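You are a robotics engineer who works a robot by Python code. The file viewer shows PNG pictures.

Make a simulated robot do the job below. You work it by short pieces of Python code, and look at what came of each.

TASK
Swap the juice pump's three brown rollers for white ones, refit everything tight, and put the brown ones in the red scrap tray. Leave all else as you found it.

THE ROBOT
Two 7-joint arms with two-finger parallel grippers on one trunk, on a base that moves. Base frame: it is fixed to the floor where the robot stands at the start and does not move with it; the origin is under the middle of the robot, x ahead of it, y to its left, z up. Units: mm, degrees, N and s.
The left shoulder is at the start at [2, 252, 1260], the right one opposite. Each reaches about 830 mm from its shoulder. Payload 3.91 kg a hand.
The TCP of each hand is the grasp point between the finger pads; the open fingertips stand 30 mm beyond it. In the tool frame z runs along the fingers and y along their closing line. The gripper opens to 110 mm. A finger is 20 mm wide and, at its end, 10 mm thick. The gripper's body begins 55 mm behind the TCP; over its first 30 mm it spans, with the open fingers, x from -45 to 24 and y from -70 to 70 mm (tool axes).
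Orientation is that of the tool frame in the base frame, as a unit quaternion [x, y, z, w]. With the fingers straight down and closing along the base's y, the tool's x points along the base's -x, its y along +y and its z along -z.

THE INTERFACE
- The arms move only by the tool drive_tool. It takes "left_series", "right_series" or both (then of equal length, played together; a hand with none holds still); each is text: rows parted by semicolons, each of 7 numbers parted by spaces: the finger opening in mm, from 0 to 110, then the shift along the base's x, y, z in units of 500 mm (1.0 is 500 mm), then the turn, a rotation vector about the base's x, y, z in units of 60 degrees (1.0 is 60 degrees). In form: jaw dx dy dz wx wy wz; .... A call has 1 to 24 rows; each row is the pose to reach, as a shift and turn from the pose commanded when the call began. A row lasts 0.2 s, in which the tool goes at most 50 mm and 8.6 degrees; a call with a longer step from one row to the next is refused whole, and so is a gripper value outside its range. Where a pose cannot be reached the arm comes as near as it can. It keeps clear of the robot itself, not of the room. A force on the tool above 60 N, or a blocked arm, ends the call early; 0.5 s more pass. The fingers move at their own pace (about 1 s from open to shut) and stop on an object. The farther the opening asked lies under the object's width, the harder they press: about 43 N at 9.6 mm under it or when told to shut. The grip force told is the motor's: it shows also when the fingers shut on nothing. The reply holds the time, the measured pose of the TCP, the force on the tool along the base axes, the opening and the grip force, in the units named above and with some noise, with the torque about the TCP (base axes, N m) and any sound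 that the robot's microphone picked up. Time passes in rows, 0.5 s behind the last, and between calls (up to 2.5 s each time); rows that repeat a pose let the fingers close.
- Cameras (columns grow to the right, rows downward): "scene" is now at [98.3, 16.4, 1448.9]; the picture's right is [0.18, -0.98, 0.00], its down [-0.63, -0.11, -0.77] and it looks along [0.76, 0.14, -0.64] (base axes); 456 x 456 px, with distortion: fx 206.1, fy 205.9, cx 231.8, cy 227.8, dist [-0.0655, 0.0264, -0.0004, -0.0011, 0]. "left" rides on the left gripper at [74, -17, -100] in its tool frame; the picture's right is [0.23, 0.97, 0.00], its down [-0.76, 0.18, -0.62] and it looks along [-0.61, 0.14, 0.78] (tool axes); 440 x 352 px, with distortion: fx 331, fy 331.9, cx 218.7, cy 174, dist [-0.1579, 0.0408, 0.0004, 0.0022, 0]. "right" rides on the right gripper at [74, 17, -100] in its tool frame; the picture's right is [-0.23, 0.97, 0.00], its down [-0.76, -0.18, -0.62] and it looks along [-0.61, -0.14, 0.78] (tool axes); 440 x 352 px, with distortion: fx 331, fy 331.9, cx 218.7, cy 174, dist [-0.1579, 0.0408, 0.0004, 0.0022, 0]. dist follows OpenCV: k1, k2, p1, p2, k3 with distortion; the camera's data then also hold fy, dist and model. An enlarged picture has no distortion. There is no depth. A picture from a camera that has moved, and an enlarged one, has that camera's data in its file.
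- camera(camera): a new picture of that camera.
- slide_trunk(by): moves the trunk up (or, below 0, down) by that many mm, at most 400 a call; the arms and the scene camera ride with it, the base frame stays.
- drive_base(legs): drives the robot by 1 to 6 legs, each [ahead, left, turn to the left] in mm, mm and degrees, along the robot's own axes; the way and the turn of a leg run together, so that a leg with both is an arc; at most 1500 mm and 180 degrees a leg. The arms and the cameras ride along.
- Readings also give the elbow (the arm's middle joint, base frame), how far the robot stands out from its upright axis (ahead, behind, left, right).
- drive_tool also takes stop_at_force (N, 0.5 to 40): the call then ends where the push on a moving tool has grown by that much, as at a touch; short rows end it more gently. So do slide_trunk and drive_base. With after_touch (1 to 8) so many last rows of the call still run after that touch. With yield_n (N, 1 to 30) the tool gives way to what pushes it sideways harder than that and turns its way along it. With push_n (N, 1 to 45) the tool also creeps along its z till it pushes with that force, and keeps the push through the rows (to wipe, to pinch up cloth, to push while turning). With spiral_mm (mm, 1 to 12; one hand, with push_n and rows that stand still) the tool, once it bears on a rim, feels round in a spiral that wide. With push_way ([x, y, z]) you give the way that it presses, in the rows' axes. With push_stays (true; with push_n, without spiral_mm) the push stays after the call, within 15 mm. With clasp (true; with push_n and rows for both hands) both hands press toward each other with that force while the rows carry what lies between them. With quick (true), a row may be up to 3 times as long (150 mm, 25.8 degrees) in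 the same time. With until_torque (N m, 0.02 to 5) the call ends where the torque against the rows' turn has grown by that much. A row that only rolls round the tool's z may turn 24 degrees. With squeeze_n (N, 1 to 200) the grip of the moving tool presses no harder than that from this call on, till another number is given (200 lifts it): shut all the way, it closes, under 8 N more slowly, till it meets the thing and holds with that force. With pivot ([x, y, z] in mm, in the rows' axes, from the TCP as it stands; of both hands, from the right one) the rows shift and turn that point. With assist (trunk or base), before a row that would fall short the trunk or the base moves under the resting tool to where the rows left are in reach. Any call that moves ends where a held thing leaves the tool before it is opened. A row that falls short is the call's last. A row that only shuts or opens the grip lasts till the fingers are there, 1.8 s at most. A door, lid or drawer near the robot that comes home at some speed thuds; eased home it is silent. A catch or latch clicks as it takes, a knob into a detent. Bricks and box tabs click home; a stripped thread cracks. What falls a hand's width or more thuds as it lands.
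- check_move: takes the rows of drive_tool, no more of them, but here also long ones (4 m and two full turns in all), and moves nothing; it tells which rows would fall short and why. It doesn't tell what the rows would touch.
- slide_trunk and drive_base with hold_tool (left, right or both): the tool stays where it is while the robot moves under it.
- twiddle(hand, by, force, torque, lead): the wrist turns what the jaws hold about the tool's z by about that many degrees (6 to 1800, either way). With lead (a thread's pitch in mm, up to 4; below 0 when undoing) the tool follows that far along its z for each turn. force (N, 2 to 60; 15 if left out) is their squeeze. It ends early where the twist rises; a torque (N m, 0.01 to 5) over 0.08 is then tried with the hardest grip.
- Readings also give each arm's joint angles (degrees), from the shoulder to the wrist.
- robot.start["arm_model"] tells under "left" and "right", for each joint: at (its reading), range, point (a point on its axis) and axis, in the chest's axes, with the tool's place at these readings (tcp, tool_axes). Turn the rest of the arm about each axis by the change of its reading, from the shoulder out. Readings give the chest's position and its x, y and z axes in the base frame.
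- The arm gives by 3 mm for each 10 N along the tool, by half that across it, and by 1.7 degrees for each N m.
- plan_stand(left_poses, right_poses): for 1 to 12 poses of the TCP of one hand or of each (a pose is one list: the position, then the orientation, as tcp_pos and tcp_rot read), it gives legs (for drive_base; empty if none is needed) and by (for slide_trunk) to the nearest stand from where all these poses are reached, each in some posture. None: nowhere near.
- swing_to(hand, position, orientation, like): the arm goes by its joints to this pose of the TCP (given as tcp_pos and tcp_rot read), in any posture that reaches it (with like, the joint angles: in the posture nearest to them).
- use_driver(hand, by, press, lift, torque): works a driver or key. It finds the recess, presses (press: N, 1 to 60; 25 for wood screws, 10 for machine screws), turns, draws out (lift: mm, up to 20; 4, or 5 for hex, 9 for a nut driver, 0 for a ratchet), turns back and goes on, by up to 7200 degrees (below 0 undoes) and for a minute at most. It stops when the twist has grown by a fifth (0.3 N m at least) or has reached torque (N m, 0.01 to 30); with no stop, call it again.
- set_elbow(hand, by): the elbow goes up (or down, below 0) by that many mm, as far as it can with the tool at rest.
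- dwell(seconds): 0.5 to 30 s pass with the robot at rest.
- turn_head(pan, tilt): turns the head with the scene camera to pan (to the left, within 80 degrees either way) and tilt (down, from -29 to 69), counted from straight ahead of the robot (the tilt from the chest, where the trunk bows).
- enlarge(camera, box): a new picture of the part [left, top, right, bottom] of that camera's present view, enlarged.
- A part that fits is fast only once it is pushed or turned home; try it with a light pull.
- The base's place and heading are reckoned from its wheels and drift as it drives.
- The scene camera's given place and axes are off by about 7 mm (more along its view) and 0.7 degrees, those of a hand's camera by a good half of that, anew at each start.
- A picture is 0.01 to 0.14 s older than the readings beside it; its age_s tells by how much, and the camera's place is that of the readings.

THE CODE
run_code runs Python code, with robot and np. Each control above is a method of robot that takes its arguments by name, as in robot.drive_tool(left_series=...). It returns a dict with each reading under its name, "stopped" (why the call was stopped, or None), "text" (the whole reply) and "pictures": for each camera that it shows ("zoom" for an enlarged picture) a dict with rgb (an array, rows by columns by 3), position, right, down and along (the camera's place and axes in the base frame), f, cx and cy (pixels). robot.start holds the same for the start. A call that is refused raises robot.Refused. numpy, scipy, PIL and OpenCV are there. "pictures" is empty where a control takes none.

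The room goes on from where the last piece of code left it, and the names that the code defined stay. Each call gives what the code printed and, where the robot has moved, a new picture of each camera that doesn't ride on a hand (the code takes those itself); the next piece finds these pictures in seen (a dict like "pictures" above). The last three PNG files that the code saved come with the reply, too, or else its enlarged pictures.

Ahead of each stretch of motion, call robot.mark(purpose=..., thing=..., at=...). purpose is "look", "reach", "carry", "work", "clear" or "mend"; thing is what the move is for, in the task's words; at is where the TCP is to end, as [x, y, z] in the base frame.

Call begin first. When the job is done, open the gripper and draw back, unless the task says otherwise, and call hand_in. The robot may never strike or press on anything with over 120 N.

Request:
begin()

```text
The code runs in /workdir/runs/start0.
clock: 0.0
left_tcp_pos: [276.0, 507.4, 994.9]
left_tcp_rot: [0.0, 1.0, 0.0, 0.0]
left_wrist_force: [0.5, -0.9, 0.6]
left_torque: [-0.01, -0.01, 0.03]
left_opening: 109.8
left_finger_force: 0.0
left_joint angles: [29.1, 101.6, -44.5, 118.1, 89.5, -65.8, 21.6]
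left_elbow: [5.9, 582.5, 1313.6]
right_tcp_pos: [425.4, -205.2, 960.4]
right_tcp_rot: [0.001, 1.0, -0.001, 0.001]
right_wrist_force: [-1.0, 0.3, 0.2]
right_torque: [-0.01, 0.0, 0.02]
right_opening: 110.1
right_finger_force: 0.0
right_joint angles: [49.7, 32.9, -45.3, 104.6, 54.3, -110.1, 49.6]
right_elbow: [211.4, -416.5, 1060.4]
trunk travel left (down, up): [-514.0, 0.0]
robot x, y, heading: [0.9, -3.0, -0.1]
stands out: [478.0, 280.0, 649.0, 494.0]
chest position: [-17.1, -0.4, 1263.0]
chest axes: [[0.9929, 0.0, -0.1193], [0.0, 1.0, 0.0], [0.1193, 0.0, 0.9929]]
head pan, tilt: [10.3, 39.5]
at 0 s; pictures: scene
```

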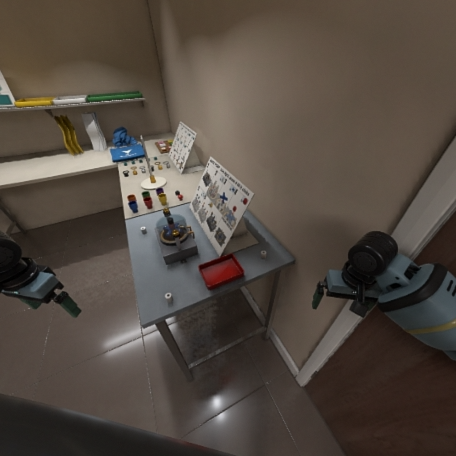

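```python
import json
print(robot.start.keys())
print(robot.start['arm_model'])
p=robot.start['pictures']['scene']
print({k:v for k,v in p.items() if k!='rgb'})
from PIL import Image
def sv(p,name):
    Image.fromarray(p['rgb']).save(name)
r=robot.enlarge(camera='scene',box=[120,150,300,330])
print(r['text'])
sv(r['pictures']['zoom'],'a.png')
r=robot.enlarge(camera='scene',box=[140,195,215,270])
sv(r['pictures']['zoom'],'b.png')
r=robot.enlarge(camera='scene',box=[170,150,280,260])
sv(r['pictures']['zoom'],'c.png')
```

```text
dict_keys(['stopped', 'text', 'clock', 'left_tcp_pos', 'left_tcp_rot', 'left_wrist_force', 'left_torque', 'left_opening', 'left_finger_force', 'left_joint angles', 'left_elbow', 'right_tcp_pos', 'right_tcp_rot', 'right_wrist_force', 'right_torque', 'right_opening', 'right_finger_force', 'right_joint angles', 'right_elbow', 'trunk travel left (down, up)', 'robot x, y, heading', 'stands out', 'chest position', 'chest axes', 'head pan, tilt', 'pictures', 'arm_model'])
{'left': {'at': [29.07, 101.63, -44.5, 118.06, 89.54, -65.75, 21.63], 'range': [[-66.0, 170.0], [-23.0, 147.0], [-147.0, 147.0], [2.0, 144.0], [-164.0, 164.0], [-115.0, 115.0], [-172.0, 172.0]], 'point': [[20.0, 182.0, 0.0], [20.0, 252.0, 0.0], [10.2, 349.8, 17.6], [16.1, 582.2, 51.0], [114.6, 577.1, 22.0], [300.6, 506.9, -42.1], [307.2, 506.9, -96.7]], 'axis': [[0.0, -1.0, 0.0], [0.874, 0.0, 0.4858], [0.0979, -0.9795, -0.1762], [-0.2731, 0.1438, -0.9512], [-0.8906, 0.3361, 0.3065], [-0.3659, -0.9296, -0.0439], [-0.1194, 0.0001, 0.9928]], 'slides': [False, False, False, False, False, False, False], 'tcp': [323.3, 506.9, -230.7], 'tool_axes': [[-0.9928, -0.0001, -0.1194], [-0.0001, 1.0, -0.0001], [0.1194, -0.0001, -0.9928]]}, 'right': {'at': [49.7, 32.92, -45.31, 104.59, 54.35, -110.07,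 49.55], 'range': [[-66.0, 170.0], [-23.0, 147.0], [-147.0, 147.0], [2.0, 144.0], [-164.0, 164.0], [-115.0, 115.0], [-172.0, 172.0]], 'point': [[20.0, -182.0, 0.0], [20.0, -252.0, 0.0], [83.9, -306.3, -54.2], [255.5, -415.0, -172.1], [335.2, -356.0, -145.0], [453.1, -206.8, -58.5], [459.7, -206.8, -113.1]], 'axis': [[0.0, -1.0, 0.0], [-0.6469, 0.0, -0.7626], [0.6401, -0.5435, -0.543], [0.1683, -0.5904, 0.7894], [0.5642, 0.7144, 0.4139], [0.7549, -0.6494, 0.0918], [0.1204, -0.0003, -0.9927]], 'slides': [False, False, False, False, False, False, False], 'tcp': [476.0, -206.9, -247.2], 'tool_axes': [[-0.9927, 0.0008, -0.1204], [0.0009, 1.0, -0.0002], [0.1204, -0.0003, -0.9927]]}}
{'position': array([  98.3,   16.4, 1448.9]), 'right': array([ 0.1791, -0.9838,  0.    ]), 'down': array([-0.6257, -0.1139, -0.7717]), 'along': array([ 0.7592,  0.1382, -0.636 ]), 'f': 206.1, 'cx': 231.8, 'cy': 227.8, 'fy': 205.9, 'dist': array([-0.0655,  0.0264, -0.0004, -0.0011,  0.    ]), 'model': 'radial', 'age_s': 0.024}
2.47 times; it has an f, cx and cy of its own
at 0 s; pictures: a.png, b.png, c.png
```

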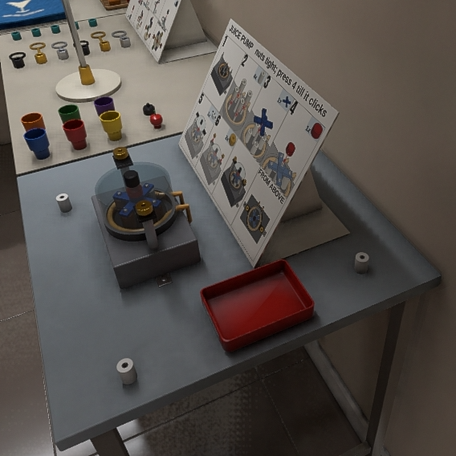

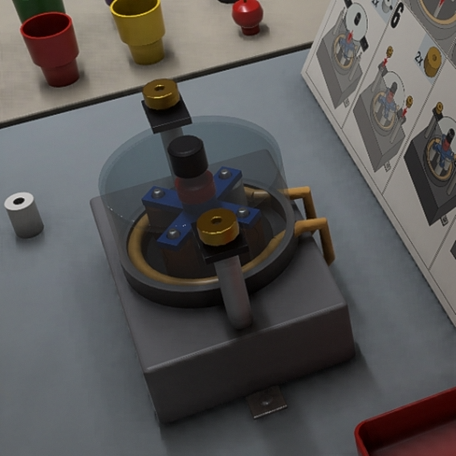

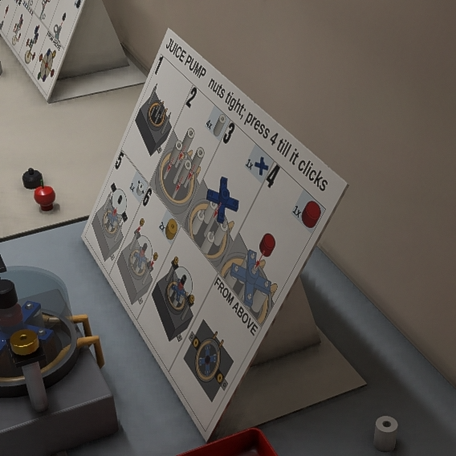

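```python
import cv2
def zoom(cam,box,name=None,scale=2):
    r=robot.enlarge(camera=cam,box=box)
    p=r['pictures']['zoom']
    if name:
        im=Image.fromarray(p['rgb']); im=im.resize((im.width*scale,im.height*scale),Image.LANCZOS); im.save(name)
    return p
p1=zoom('scene',[187,152,262,227],'a.png')
p2=zoom('scene',[187,182,262,257],'b.png')
p3=zoom('scene',[150,203,205,258],'c.png')
print({k:v for k,v in p3.items() if k!='rgb'})
```

```text
{'position': array([  98.3,   16.4, 1448.9]), 'right': array([ 0.1791, -0.9838,  0.    ]), 'down': array([-0.6257, -0.1139, -0.7717]), 'along': array([ 0.7592,  0.1382, -0.636 ]), 'f': 1683.7, 'cx': 674.8, 'cy': 205.6, 'age_s': 0.024}
at 0 s; pictures: a.png, b.png, c.png
```

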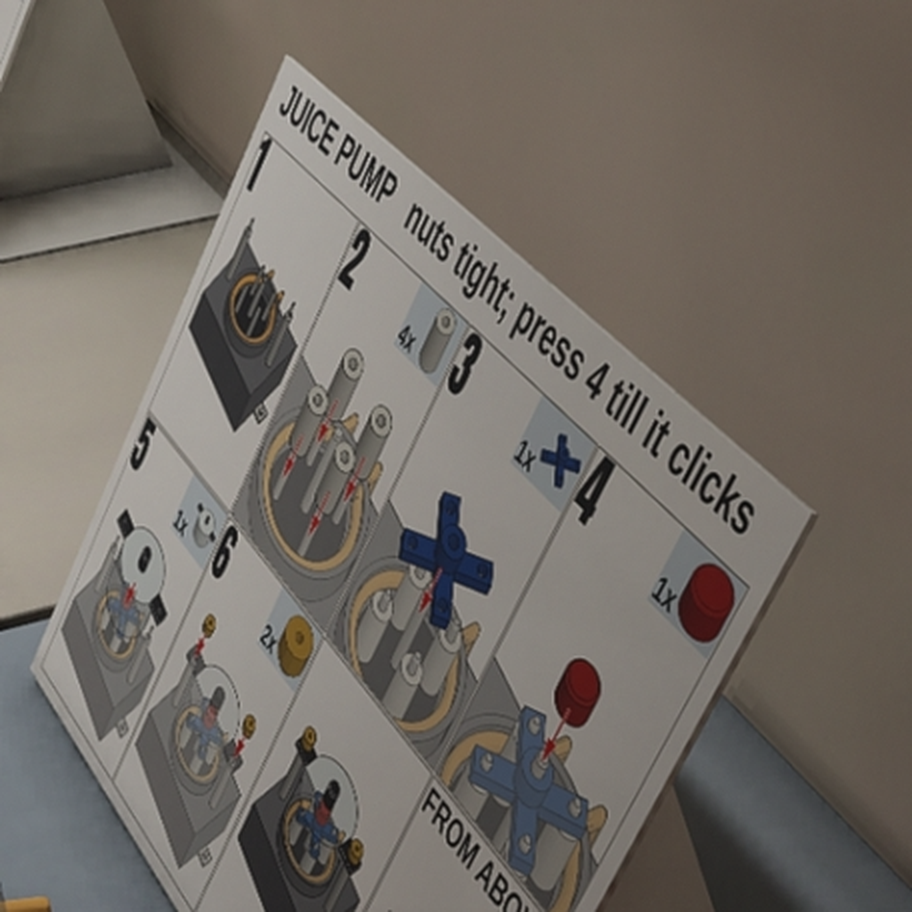

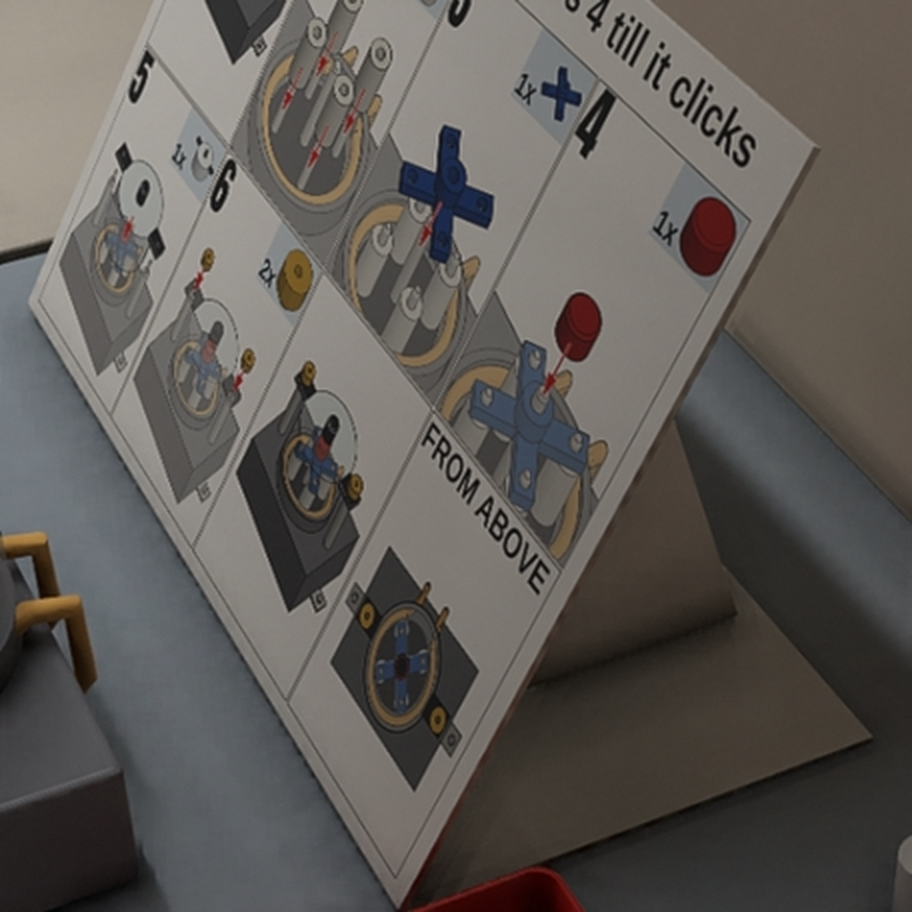

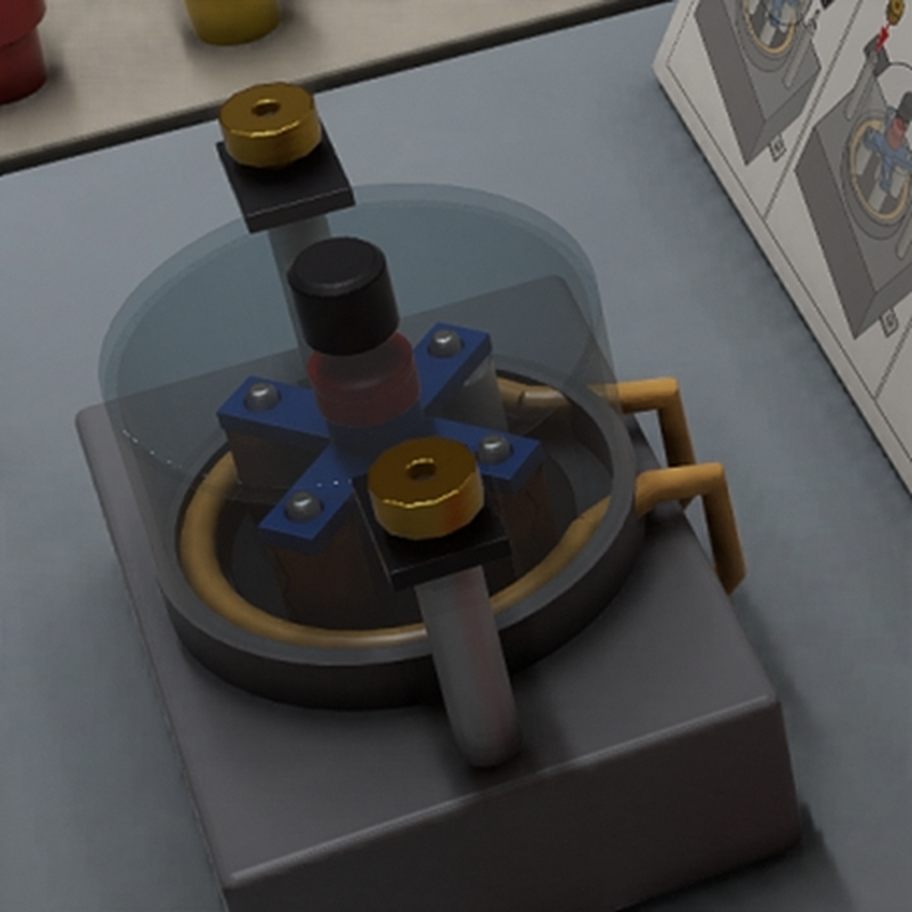

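```python
def ray(p,u,v):
    fy=p.get('fy',p['f'])
    if 'dist' in p and p['dist'] is not None:
        K=np.array([[p['f'],0,p['cx']],[0,fy,p['cy']],[0,0,1.]])
        xy=cv2.undistortPointsIter(np.array([[[u,v]]],float),K,np.array(p['dist'],float),None,None,(cv2.TERM_CRITERIA_COUNT|cv2.TERM_CRITERIA_EPS,50,1e-9))[0,0]
    else:
        xy=[(u-p['cx'])/p['f'],(v-p['cy'])/fy]
    d=np.array(p['right'])*xy[0]+np.array(p['down'])*xy[1]+np.array(p['along'])
    return np.array(p['position'],float),d/np.linalg.norm(d)
def onz(p,u,v,z):
    o,d=ray(p,u,v); return o+d*(z-o[2])/d[2]
def proj(p,X):
    X=np.atleast_2d(np.array(X,float))-np.array(p['position'])
    x=X@np.array(p['right']);y=X@np.array(p['down']);z=X@np.array(p['along'])
    x=x/z;y=y/z
    if 'dist' in p and p['dist'] is not None:
        k1,k2,p1,p2,k3=p['dist'];r2=x*x+y*y;s=1+k1*r2+k2*r2*r2+k3*r2**3
        x,y=x*s+2*p1*x*y+p2*(r2+2*x*x),y*s+p1*(r2+2*y*y)+2*p2*x*y
    return np.stack([p['f']*x+p['cx'],p.get('fy',p['f'])*y+p['cy']],1).squeeze()
def tri(obs):
    A=np.zeros((3,3));b=np.zeros(3)
    for p,u,v in obs:
        o,d=ray(p,u,v);M=np.eye(3)-np.outer(d,d);A+=M;b+=M@o
    X=np.linalg.solve(A,b)
    return X,[round(float(np.linalg.norm(np.cross(X-ray(p,u,v)[0],ray(p,u,v)[1]))),1) for p,u,v in obs]
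np.set_printoptions(precision=1,suppress=True)
S0=robot.start['pictures']['scene']
pz=zoom('scene',[100,220,320,440],'a.png')
pw=zoom('scene',[0,80,250,330],'b.png')
im=Image.fromarray(S0['rgb']).resize((1368,1368),Image.LANCZOS); im.save('c.png')
```

```text
at 0 s; pictures: a.png, b.png, c.png
```

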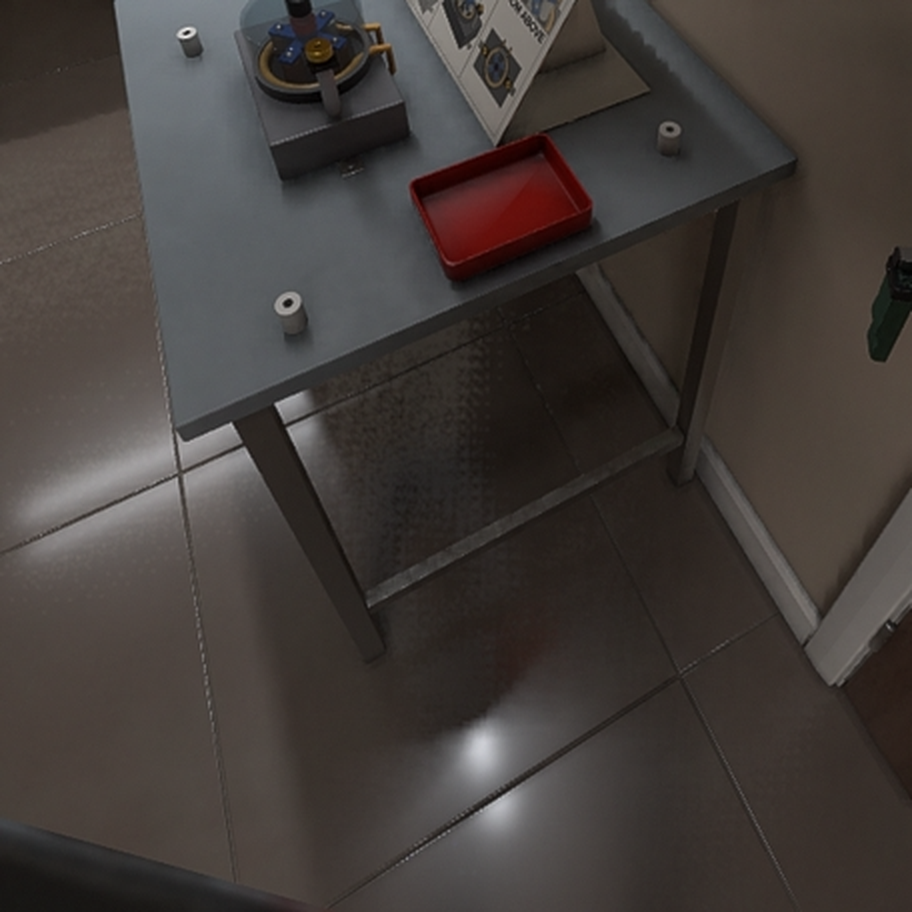

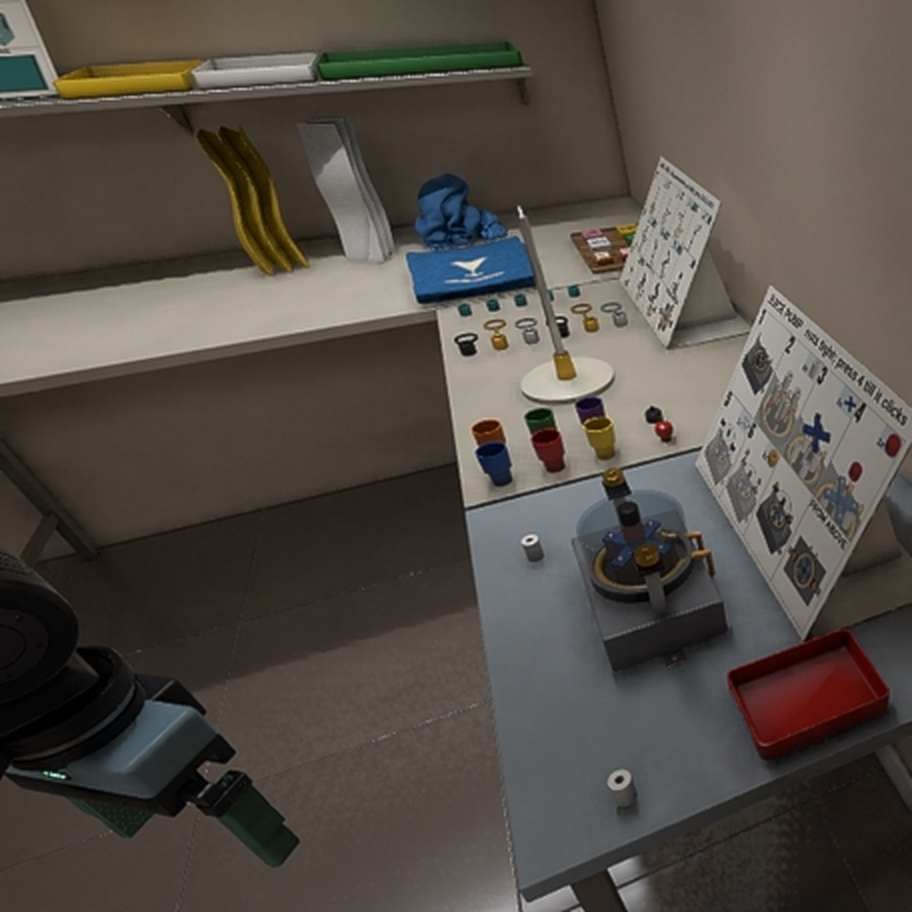

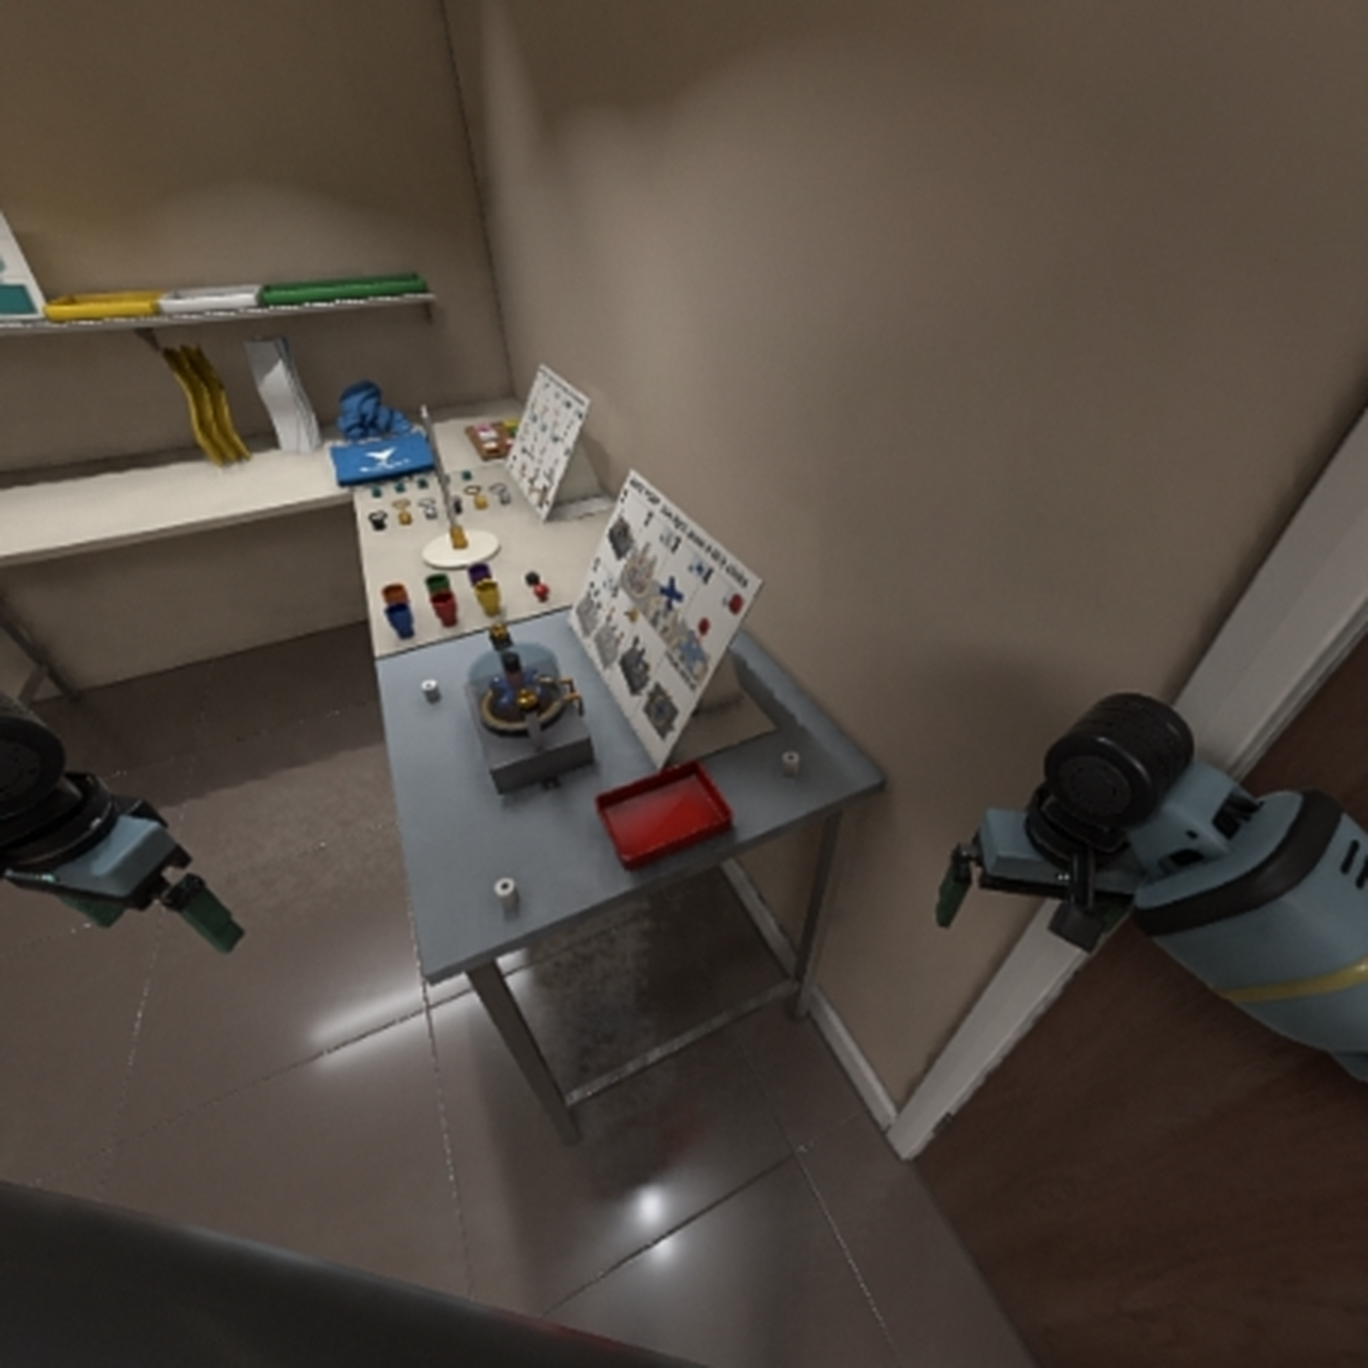

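```python
l1=onz(pz,375/2,659/2,0); l2=onz(pz,683/2,484/2,0); print(l1,l2,np.linalg.norm(l1-l2))
print('wall',onz(pz,810/2,645/2,0),onz(pz,700/2,478/2,0), onz(pz,585/2,290/2,0))
for z in [700,750,800,850,900]:
    a=onz(pz,177/2,428/2,z);b=onz(pz,797/2,158/2,z);c=onz(pw,465/2,509/2,z);d=onz(pw,437/2,308/2,z)
    print(z,a,b,c,d,np.linalg.norm(a-b),np.linalg.norm(a-c), 'legtop',onz(pz,255/2,415/2,z-30),onz(pz,728/2,205/2,z-30))
for nm in ['left','right']:
    q=robot.camera(camera=nm)['pictures'][nm]; sv(q,nm+'.png'); globals()['H0'+nm]=q
```

```text
[383.8 314.9   0. ] [ 702.5 -110.4    0. ] 531.4789769788312
wall [ 513.2 -303.4    0. ] [ 717.1 -137.9    0. ] [1037.1  101.8    0. ]
700 [376.5 404.4 700. ] [ 809.7 -166.7  700. ] [954.1 833.3 700. ] [1743.  1414.7  700. ] 716.7612067542437 719.3584889539352 legtop [412.3 353.1 670. ] [747.4 -89.1 670. ]
750 [358.  378.5 750. ] [ 762.2 -154.5  750. ] [896.9 778.7 750. ] [1633.2 1321.3  750. ] 668.9069400461224 671.3308157696692 legtop [392.2 331.5 720. ] [705.7 -82.3 720. ]
800 [339.4 352.6 800. ] [ 714.7 -142.3  800. ] [839.8 724.2 800. ] [1523.3 1228.   800. ] 621.0526733380009 623.3031425854033 legtop [372.  309.8 770. ] [664.1 -75.5 770. ]
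850 [320.8 326.7 850. ] [ 667.2 -130.   850. ] [782.7 669.6 850. ] [1413.5 1134.6  850. ] 573.1984066298793 575.2754694011373 legtop [351.9 288.2 820. ] [622.4 -68.8 820. ]
900 [302.2 300.8 900. ] [ 619.7 -117.8  900. ] [725.5 615.1 900. ] [1303.7 1041.3  900. ] 525.3441399217578 527.2477962168714 legtop [331.7 266.6 870. ] [580.7 -62.  870. ]
at 0 s; pictures: left.png, right.png
```

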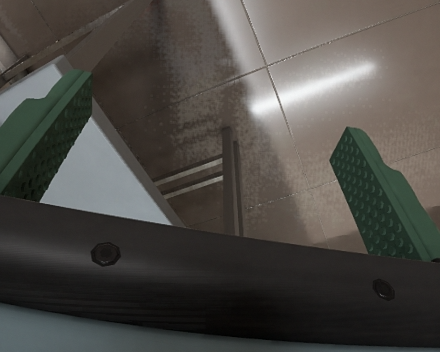

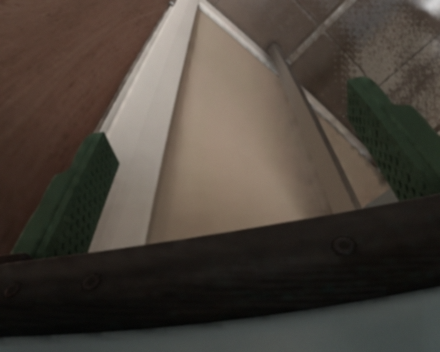

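```python
ZT=750
A=onz(pz,177/2,428/2,ZT); C=onz(pw,465/2,509/2,ZT)
e1=(C-A)/np.linalg.norm(C-A); e2=np.array([e1[1],-e1[0],0])
print(np.degrees(np.arctan2(e1[1],e1[0])))
def T(X): return np.array([(X-A)@e1,(X-A)@e2,X[2]])
def Ti(a,b,z): X=A+e1*a+e2*b; X[2]=z; return X
pts={'wNear':onz(pz,293/2,325/2,ZT),'wFar':onz(pz,668/2,148/2,ZT),'wLeft':onz(pz,193/2,50/2,ZT),
'tray1':onz(pz,452/2,282/2,ZT),'tray2':onz(pz,592/2,220/2,ZT),'pumpc1':onz(pz,282/2,181/2,ZT),'pumpc2':onz(pz,409/2,137/2,ZT),
'board1':onz(pz,497/2,143/2,ZT),'board2':onz(pw,697/2,463/2,ZT),'stand':onz(pz,649/2,91/2,ZT),'robot':np.zeros(3)}
for k,v in pts.items(): print(k,v,T(v))
for z in [20,25,30,35]:
    print(z,T(onz(pz,288/2,302/2,ZT+z)),T(onz(pz,669/2,129/2,ZT+z)),T(onz(pz,187/2,35/2,ZT+z)), 'tray',T(onz(pz,447/2,268/2,ZT+z)),T(onz(pz,594/2,206/2,ZT+z)),T(onz(pz,546/2,132/2,ZT+z)),T(onz(pz,409/2,182/2,ZT+z)))
for z in [50,60,70]:
    print(z,T(onz(p3,225/2,882/2,ZT+z)),T(onz(p3,778/2,698/2,ZT+z)),T(onz(p3,78/2,412/2,ZT+z)),T(onz(p3,565/2,275/2,ZT+z)))
for z in [130,140,150,160,170]:
    print(z,T(onz(p3,422/2,469/2,ZT+z)),T(onz(p3,266/2,108/2,ZT+z)),T(onz(p3,337/2,268/2,ZT+z)))
for z in [250,300,350]:
    print(z,T(onz(p1,286/2,55/2,ZT+z)),T(onz(p1,815/2,513/2,ZT+z)))
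from scipy.spatial.transform import Rotation as Rot
def Rdown(yaw):
    return Rot.from_euler('z',yaw,degrees=True)*Rot.from_quat([0,1,0,0])
def pose(X,yaw): return list(map(float,X))+list(map(float,Rdown(yaw).as_quat()))
print(robot.plan_stand(right_poses=[pose(pts['wFar']+[0,0,35],0)])['text'])
```

```text
36.59799506674398
wNear [465.4 321.2 750. ] [ 52.1 110.  750. ]
wFar [751.3 -10.  750. ] [ 84.1 546.4 750. ]
wLeft [812.6 611.7 750. ] [504.   83.8 750. ]
tray1 [536.7 187.  750. ] [ 29.3 260.3 750. ]
tray2 [635.2  62.1 750. ] [ 33.9 419.3 750. ]
pumpc1 [626.4 404.4 750. ] [231.  139.2 750. ]
pumpc2 [714.6 287.  750. ] [231.8 286.1 750. ]
board1 [723.7 184.4 750. ] [177.9 373.9 750. ]
board2 [1089.5  458.7  750. ] [635.2 371.7 750. ]
stand [841.8  19.  750. ] [174.1 577.  750. ]
robot [0. 0. 0.] [-513.    90.4    0. ]
20 [ 64. 112. 770.] [ 93.6 551.6 770. ] [512.   82.6 770. ] tray [ 32.9 258.1 770. ] [ 35.5 421.7 770. ] [151.5 423.8 770. ] [150.9 260.3 770. ]
25 [ 60.4 112.2 775. ] [ 89.8 548.5 775. ] [505.1  83.  775. ] tray [ 29.6 257.2 775. ] [ 32.1 419.6 775. ] [147.2 421.7 775. ] [146.6 259.4 775. ]
30 [ 56.8 112.3 780. ] [ 86.  545.4 780. ] [498.2  83.4 780. ] tray [ 26.2 256.3 780. ] [ 28.7 417.5 780. ] [143.  419.5 780. ] [142.4 258.5 780. ]
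35 [ 53.2 112.5 785. ] [ 82.2 542.4 785. ] [491.3  83.8 785. ] tray [ 22.8 255.4 785. ] [ 25.4 415.4 785. ] [138.8 417.4 785. ] [138.2 257.5 785. ]
50 [238.7 138.4 800. ] [240.1 288.9 800. ] [451.8 139.  800. ] [453.5 290.6 800. ]
60 [228.4 138.3 810. ] [229.8 286.6 810. ] [438.3 138.9 810. ] [439.9 288.2 810. ]
70 [218.2 138.3 820. ] [219.6 284.2 820. ] [424.8 138.9 820. ] [426.4 285.8 820. ]
130 [280.2 214.6 880. ] [465.1 214.7 880. ] [376.7 215.1 880. ]
140 [267.9 213.2 890. ] [449.5 213.3 890. ] [362.6 213.7 890. ]
150 [255.5 211.8 900. ] [433.8 211.9 900. ] [348.5 212.4 900. ]
160 [243.1 210.5 910. ] [418.2 210.6 910. ] [334.4 211.  910. ]
170 [230.7 209.1 920. ] [402.6 209.2 920. ] [320.4 209.6 920. ]
250 [ 724.9  561.  1000. ] [ 226.2  564.8 1000. ]
300 [ 596.9  513.6 1050. ] [ 153.8  517.  1050. ]
350 [ 468.9  466.3 1100. ] [  81.3  469.2 1100. ]
legs: [[225.0, 0.0, 0.0]]
by: -200.0
at 0 s; pictures: scene
```

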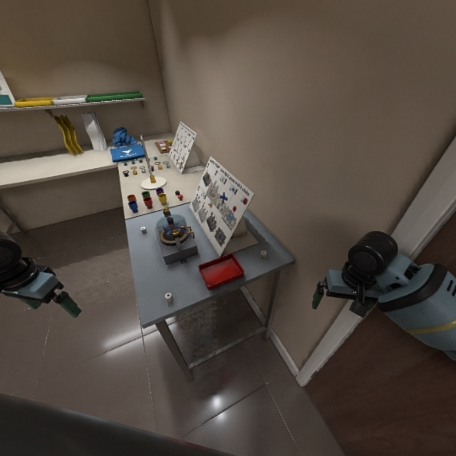

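```python
for z in [780,850,950]:
  for (x,y) in [(500,-250),(600,-250),(650,-250),(700,-250),(800,-250),(500,0),(600,0),(700,0),(500,150)]:
    r=robot.plan_stand(right_poses=[pose([x,y,z],0)])
    print(z,x,y,r.get('legs'),r.get('by'))
```

```text
780 500 -250 [] -100.0
780 600 -250 [[75.0, 0.0, 0.0]] -100.0
780 650 -250 [[75.0, 0.0, 0.0]] -200.0
780 700 -250 [[150.0, 0.0, 0.0]] -200.0
780 800 -250 [[225.0, 0.0, 0.0]] -200.0
780 500 0 [] -200.0
780 600 0 [[150.0, 0.0, 0.0]] -100.0
780 700 0 [[150.0, 75.0, 0.0]] -200.0
780 500 150 [[75.0, 75.0, 0.0]] -200.0
850 500 -250 [] -100.0
850 600 -250 [[75.0, 0.0, 0.0]] -100.0
850 650 -250 [[75.0, 0.0, 0.0]] -200.0
850 700 -250 [[150.0, 0.0, 0.0]] -100.0
850 800 -250 [[225.0, 0.0, 0.0]] -200.0
850 500 0 [] -100.0
850 600 0 [[75.0, 75.0, 0.0]] -100.0
850 700 0 [[150.0, 75.0, 0.0]] -200.0
850 500 150 [[75.0, 75.0, 0.0]] -100.0
950 500 -250 [] 0.0
950 600 -250 [[75.0, 0.0, 0.0]] -100.0
950 650 -250 [[75.0, 0.0, 0.0]] -100.0
950 700 -250 [[150.0, 0.0, 0.0]] -100.0
950 800 -250 [[225.0, 0.0, 0.0]] -100.0
950 500 0 [] -100.0
950 600 0 [[75.0, 75.0, 0.0]] -100.0
950 700 0 [[150.0, 75.0, 0.0]] -200.0
950 500 150 [[75.0, 75.0, 0.0]] -100.0
at 0 s; pictures: scene
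```

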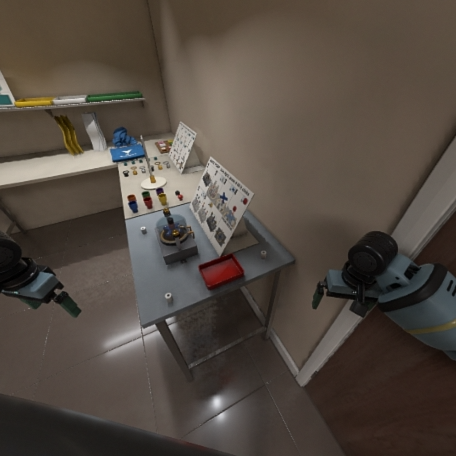

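```python
q=zoom('left',[0,20,220,240],'a.png')
q2=zoom('scene',[125,305,165,345],'b.png')
print(q['rgb'].shape)
```

```text
(351, 440, 3)
at 0 s; pictures: a.png, b.png
```

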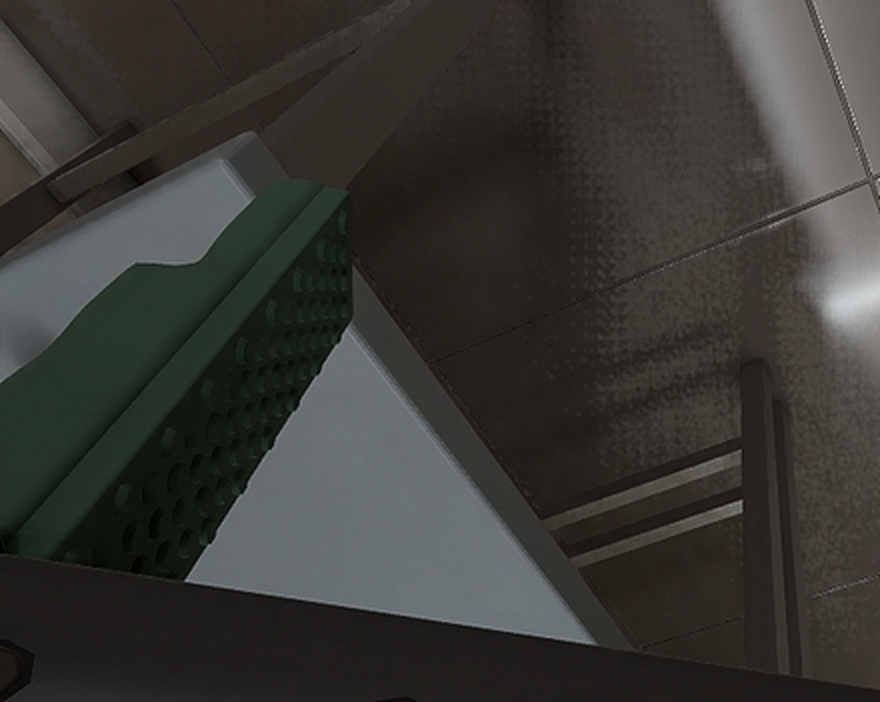

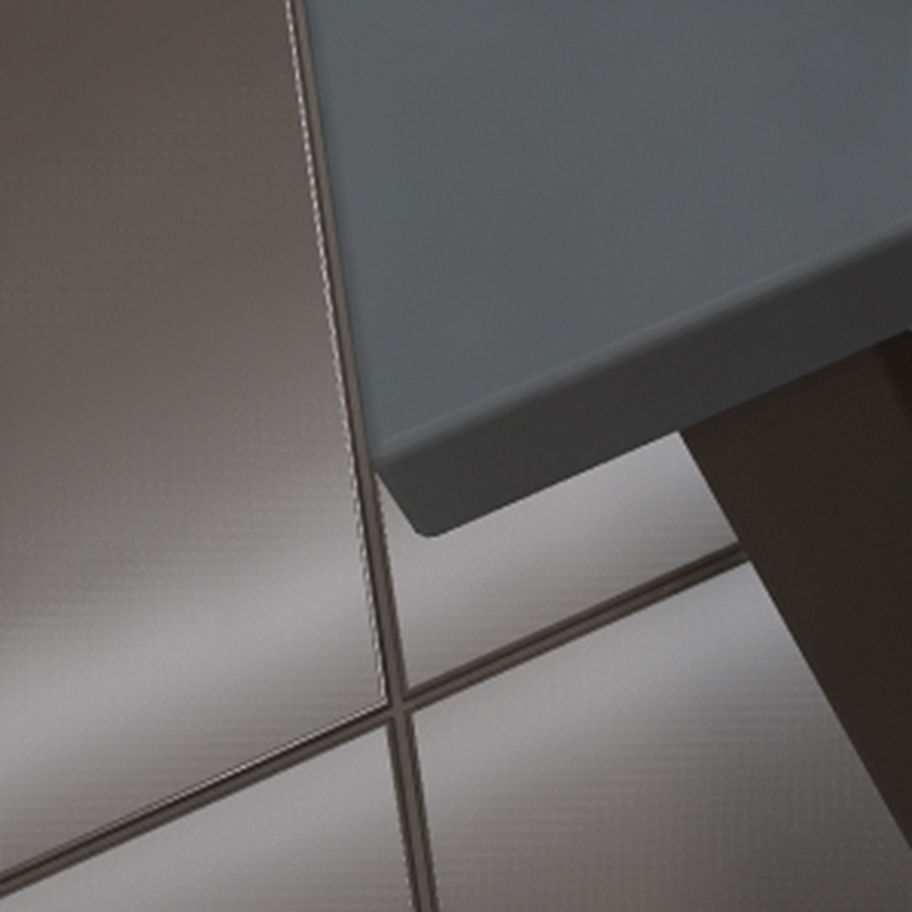

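```python
X,e=tri([(q,223/2,156/2),(q2,376/2,462/2)]);print(X,e)
X2,e=tri([(q,251/2,130/2),(q2,428/2,538/2)]);print(X2,e)
ZT=X[2]
A=onz(pz,177/2,428/2,ZT); C=onz(pw,465/2,509/2,ZT)
pts={'wNear':onz(pz,293/2,325/2,ZT),'wFar':onz(pz,668/2,148/2,ZT),'wLeft':onz(pz,193/2,50/2,ZT),
'tray1':onz(pz,452/2,282/2,ZT),'tray2':onz(pz,592/2,220/2,ZT),'pumpc1':onz(pz,282/2,181/2,ZT),'pumpc2':onz(pz,409/2,137/2,ZT),
'board1':onz(pz,497/2,143/2,ZT),'board2':onz(pw,697/2,463/2,ZT),'stand':onz(pz,649/2,91/2,ZT),'robot':np.zeros(3),'backcorner':onz(pz,797/2,158/2,ZT),'C':C,'l1':l1,'l2':l2}
for k,v in pts.items(): print(k,v,T(v))
```

```text
[340.7 356.8 793.3] [0.9, 0.9]
[340.8 356.  768.7] [0.9, 0.9]
wNear [442.6 302.3 793.3] [ 48.8 103.2 793.3]
wFar [710.8  -8.4 793.3] [ 78.9 512.5 793.3]
wLeft [768.4 574.9 793.3] [472.8  78.6 793.3]
tray1 [509.5 176.4 793.3] [ 27.5 244.2 793.3]
tray2 [602.   59.2 793.3] [ 31.8 393.3 793.3]
pumpc1 [593.7 380.4 793.3] [216.7 130.6 793.3]
pumpc2 [676.4 270.3 793.3] [217.4 268.3 793.3]
board1 [685.  174.  793.3] [166.9 350.8 793.3]
board2 [1028.1  431.4  793.3] [595.8 348.7 793.3]
stand [795.8  18.9 793.3] [163.4 541.3 793.3]
robot [0. 0. 0.] [-486.8   82.     0. ]
backcorner [ 721.1 -143.9  793.3] [  6.3 627.5 793.3]
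C [847.5 731.5 793.3] [629.8  -0.  793.3]
l1 [383.8 314.9   0. ] [ 9.1 58.   0. ]
l2 [ 702.5 -110.4    0. ] [ 11.4 589.5   0. ]
at 0 s; pictures: none, as the robot has not moved
```

```python
for uv in [(2,395),(100,417),(200,445),(236,455),(300,455),(400,455),(455,455)]:
    print(uv,[onz(S0,*uv,z) for z in (0,300,1300)])
pb=zoom('scene',[0,300,456,456],'a.png')
AM=robot.start['arm_model']
def fk(hand,qd):
    m=AM[hand]; R=np.eye(3); t=np.zeros(3); P=[]
    for i in range(7):
        ax=np.array(m['axis'][i]);ax=ax/np.linalg.norm(ax);p=np.array(m['point'][i])
        P.append(R@p+t)
        Ri=Rot.from_rotvec(ax*np.radians(qd[i]-m['at'][i])).as_matrix()
        t=R@(p-Ri@p)+t; R=R@Ri
    return R@np.array(m['tcp'])+t, R@np.array(m['tool_axes']).T, P
x,R,P=fk('left',AM['left']['at']);print(x,R)
print([np.linalg.norm(P[i+1]-P[i]) for i in range(6)],np.linalg.norm(P[3]-P[1]),np.linalg.norm(P[5]-P[3]),np.linalg.norm(x-P[5]))
for e in [2,10,20,40,60,120,144]:
    qq=list(AM['left']['at']);qq[3]=e;x,R,P=fk('left',qq);print(e,np.linalg.norm(P[5]-P[1]))
```

```text
(2, 395) [array([ 136.8, 1336.4,    0. ]), array([ 128.9, 1063.1,  300. ]), array([ 102.3,  152.1, 1300. ])]
(100, 417) [array([141.8, 735.9,   0. ]), array([132.8, 586.9, 300. ]), array([ 102.8,   90.3, 1300. ])]
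(200, 445) [array([139.2, 182. ,   0. ]), array([130.7, 147.7, 300. ]), array([ 102.5,   33.4, 1300. ])]
(236, 455) [array([138.9,   1.8,   0. ]), array([130.5,   4.8, 300. ]), array([ 102.5,   14.9, 1300. ])]
(300, 455) [array([ 194.1, -301.1,    0. ]), array([ 174.3, -235.4,  300. ]), array([ 108.1,  -16.2, 1300. ])]
(400, 455) [array([ 288.9, -768.6,    0. ]), array([ 249.5, -606. ,  300. ]), array([ 117.9,  -64.3, 1300. ])]
(455, 455) [array([  349.8, -1015.1,     0. ]), array([ 297.7, -801.5,  300. ]), array([ 124.1,  -89.6, 1300. ])]
[ 323.3  506.9 -230.7] [[-1.  -0.   0.1]
 [-0.   1.  -0. ]
 [-0.1 -0.  -1. ]]
[np.float64(70.0), np.float64(99.85309209033039), np.float64(234.86193816793732), np.float64(102.80690638279123), np.float64(208.88477685077964), np.float64(54.99745448654874)] 334.13807026437445 308.67126526452057 189.96118024480685
2 640.9475704007386
10 642.7962972496649
20 640.7106567397603
40 621.9872841995171
60 584.3993150038533
120 372.62834061225976
144 256.0018781449035
at 0 s; pictures: a.png
```

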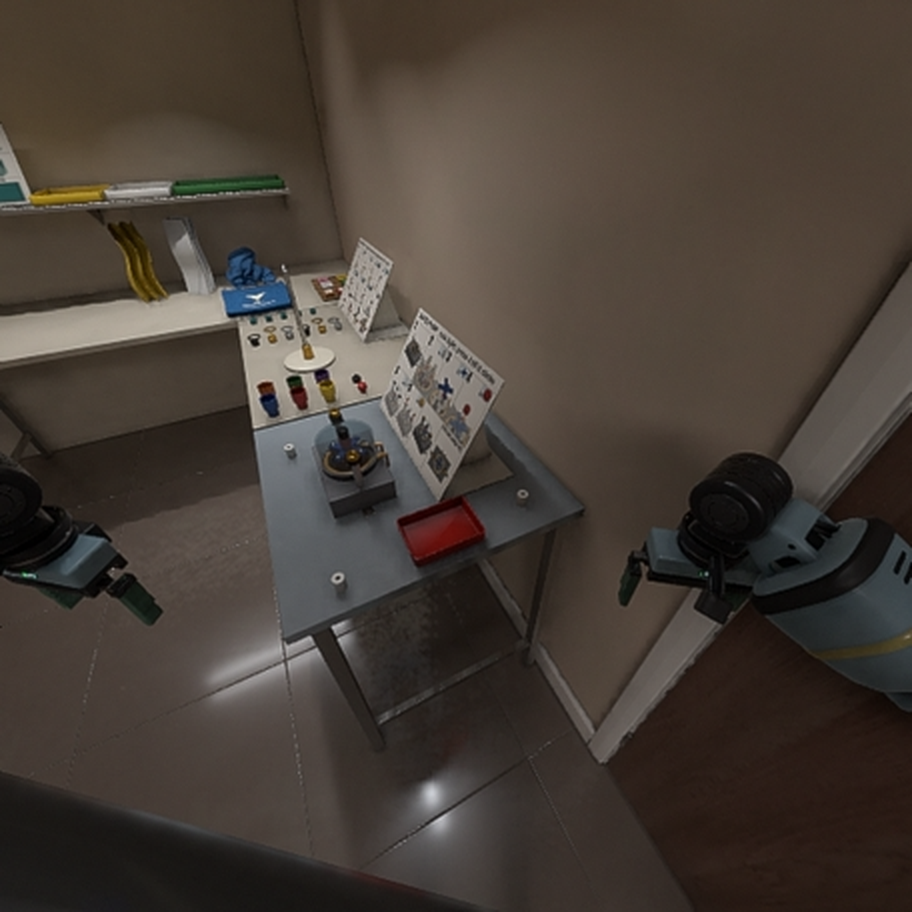

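```python
LAST={'r':robot.start}
CMD={}
def meas(h,r=None):
    r=r or LAST['r']; return np.array(r[h+'_tcp_pos'],float),Rot.from_quat(r[h+'_tcp_rot'])
def sync(h=None):
    for k in ([h] if h else ['left','right']): CMD[k]=meas(k)
JAW={'left':110.,'right':110.}
sync()
def yaw_of(R):
    x=R.as_matrix()[:,0]; return np.degrees(np.arctan2(-x[1],-x[0]))
def tilt_of(R):
    z=R.as_matrix()[:,2]; return np.degrees(z[:2])
def show(r,hands=('left','right')):
    print('t',r['clock'],'stopped:',r['stopped'])
    for h in hands:
        p,R=meas(h,r)
        print(h,p,'T',T(p),'yaw %.1f'%yaw_of(R),'tilt',tilt_of(R),'F',r[h+'_wrist_force'],'M',r[h+'_torque'],'open',r[h+'_opening'],'grip',r[h+'_finger_force'],'q',r[h+'_joint angles'],'elbowT',T(np.array(r[h+'_elbow'])))
    keys=('clock','left_','right_','trunk travel','robot x','stands out','chest','head pan')
    for l in r['text'].split('\n'):
        if not l.startswith(keys): print('  >',l)
def arc_leg(r,xy,head):
    x,y,h=r['robot x, y, heading']; d=np.array(xy[:2])-[x,y]; dh=head-h
    a=np.radians(h+dh/2); k=np.sinc(np.radians(dh)/2/np.pi)
    b=np.array([[np.cos(a),np.sin(a)],[-np.sin(a),np.cos(a)]])@d/k
    return [float(b[0]),float(b[1]),float(dh)]
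H1=np.degrees(np.arctan2(e1[1],e1[0])); H2=H1-90
leg=arc_leg(robot.start,Ti(-425,0,0),H2); print(leg,Ti(-425,0,0))
robot.mark(purpose='reach',thing='white roller at the back of the table',at=[float(v) for v in Ti(79,512,840)])
r=robot.drive_base(legs=[leg]); LAST['r']=r; sync(); show(r); print(r['robot x, y, heading'],r['stands out'])
r=robot.turn_head(pan=38,tilt=42); LAST['r']=r
```

```text
[-49.52661760657018, 97.75431412810548, -53.30200493325602] [  0.7 102.7   0. ]
t 2.9 stopped: None
left [570.6 191.2 994.9] T [ 85.3 268.7 994.9] yaw -52.7 tilt [ 0.1 -0.1] F [-0.2, 0.6, 0.2] M [0.01, 0.0, 0.03] open 109.8 grip 0.1 q [29.1, 101.6, -44.5, 118.1, 89.5, -65.8, 21.6] elbowT [ 156.4   -3.2 1310.9]
right [  92.4 -358.4  960.6] T [-626.3  424.9  960.6] yaw -53.0 tilt [ 0.1 -0.2] F [0.3, -0.5, 0.0] M [0.01, 0.04, -0.01] open 110.1 grip 0.1 q [49.7, 32.9, -45.3, 104.6, 54.3, -110.1, 49.5] elbowT [-836.8  214.8 1060.7]
[-0.7, 107.0, -52.5] [477.0, 280.0, 649.0, 494.0]
at 4 s; pictures: scene
```

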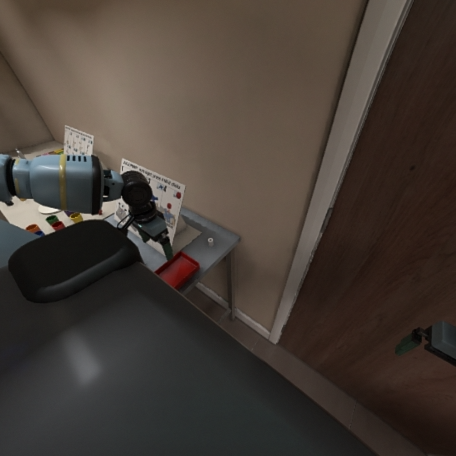

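```python
S1=seen['scene']
z1=zoom('scene',[190,220,230,260],'a.png')
z1b=zoom('scene',[150,170,250,290],'b.png')
hl=robot.camera(camera='left')['pictures']['left']; sv(hl,'c.png')
print(proj(z1,onz(pz,669/2,129/2,ZT+29))*2)
```

```text
[527.3 431.1]
at 4 s; pictures: a.png, b.png, c.png
```

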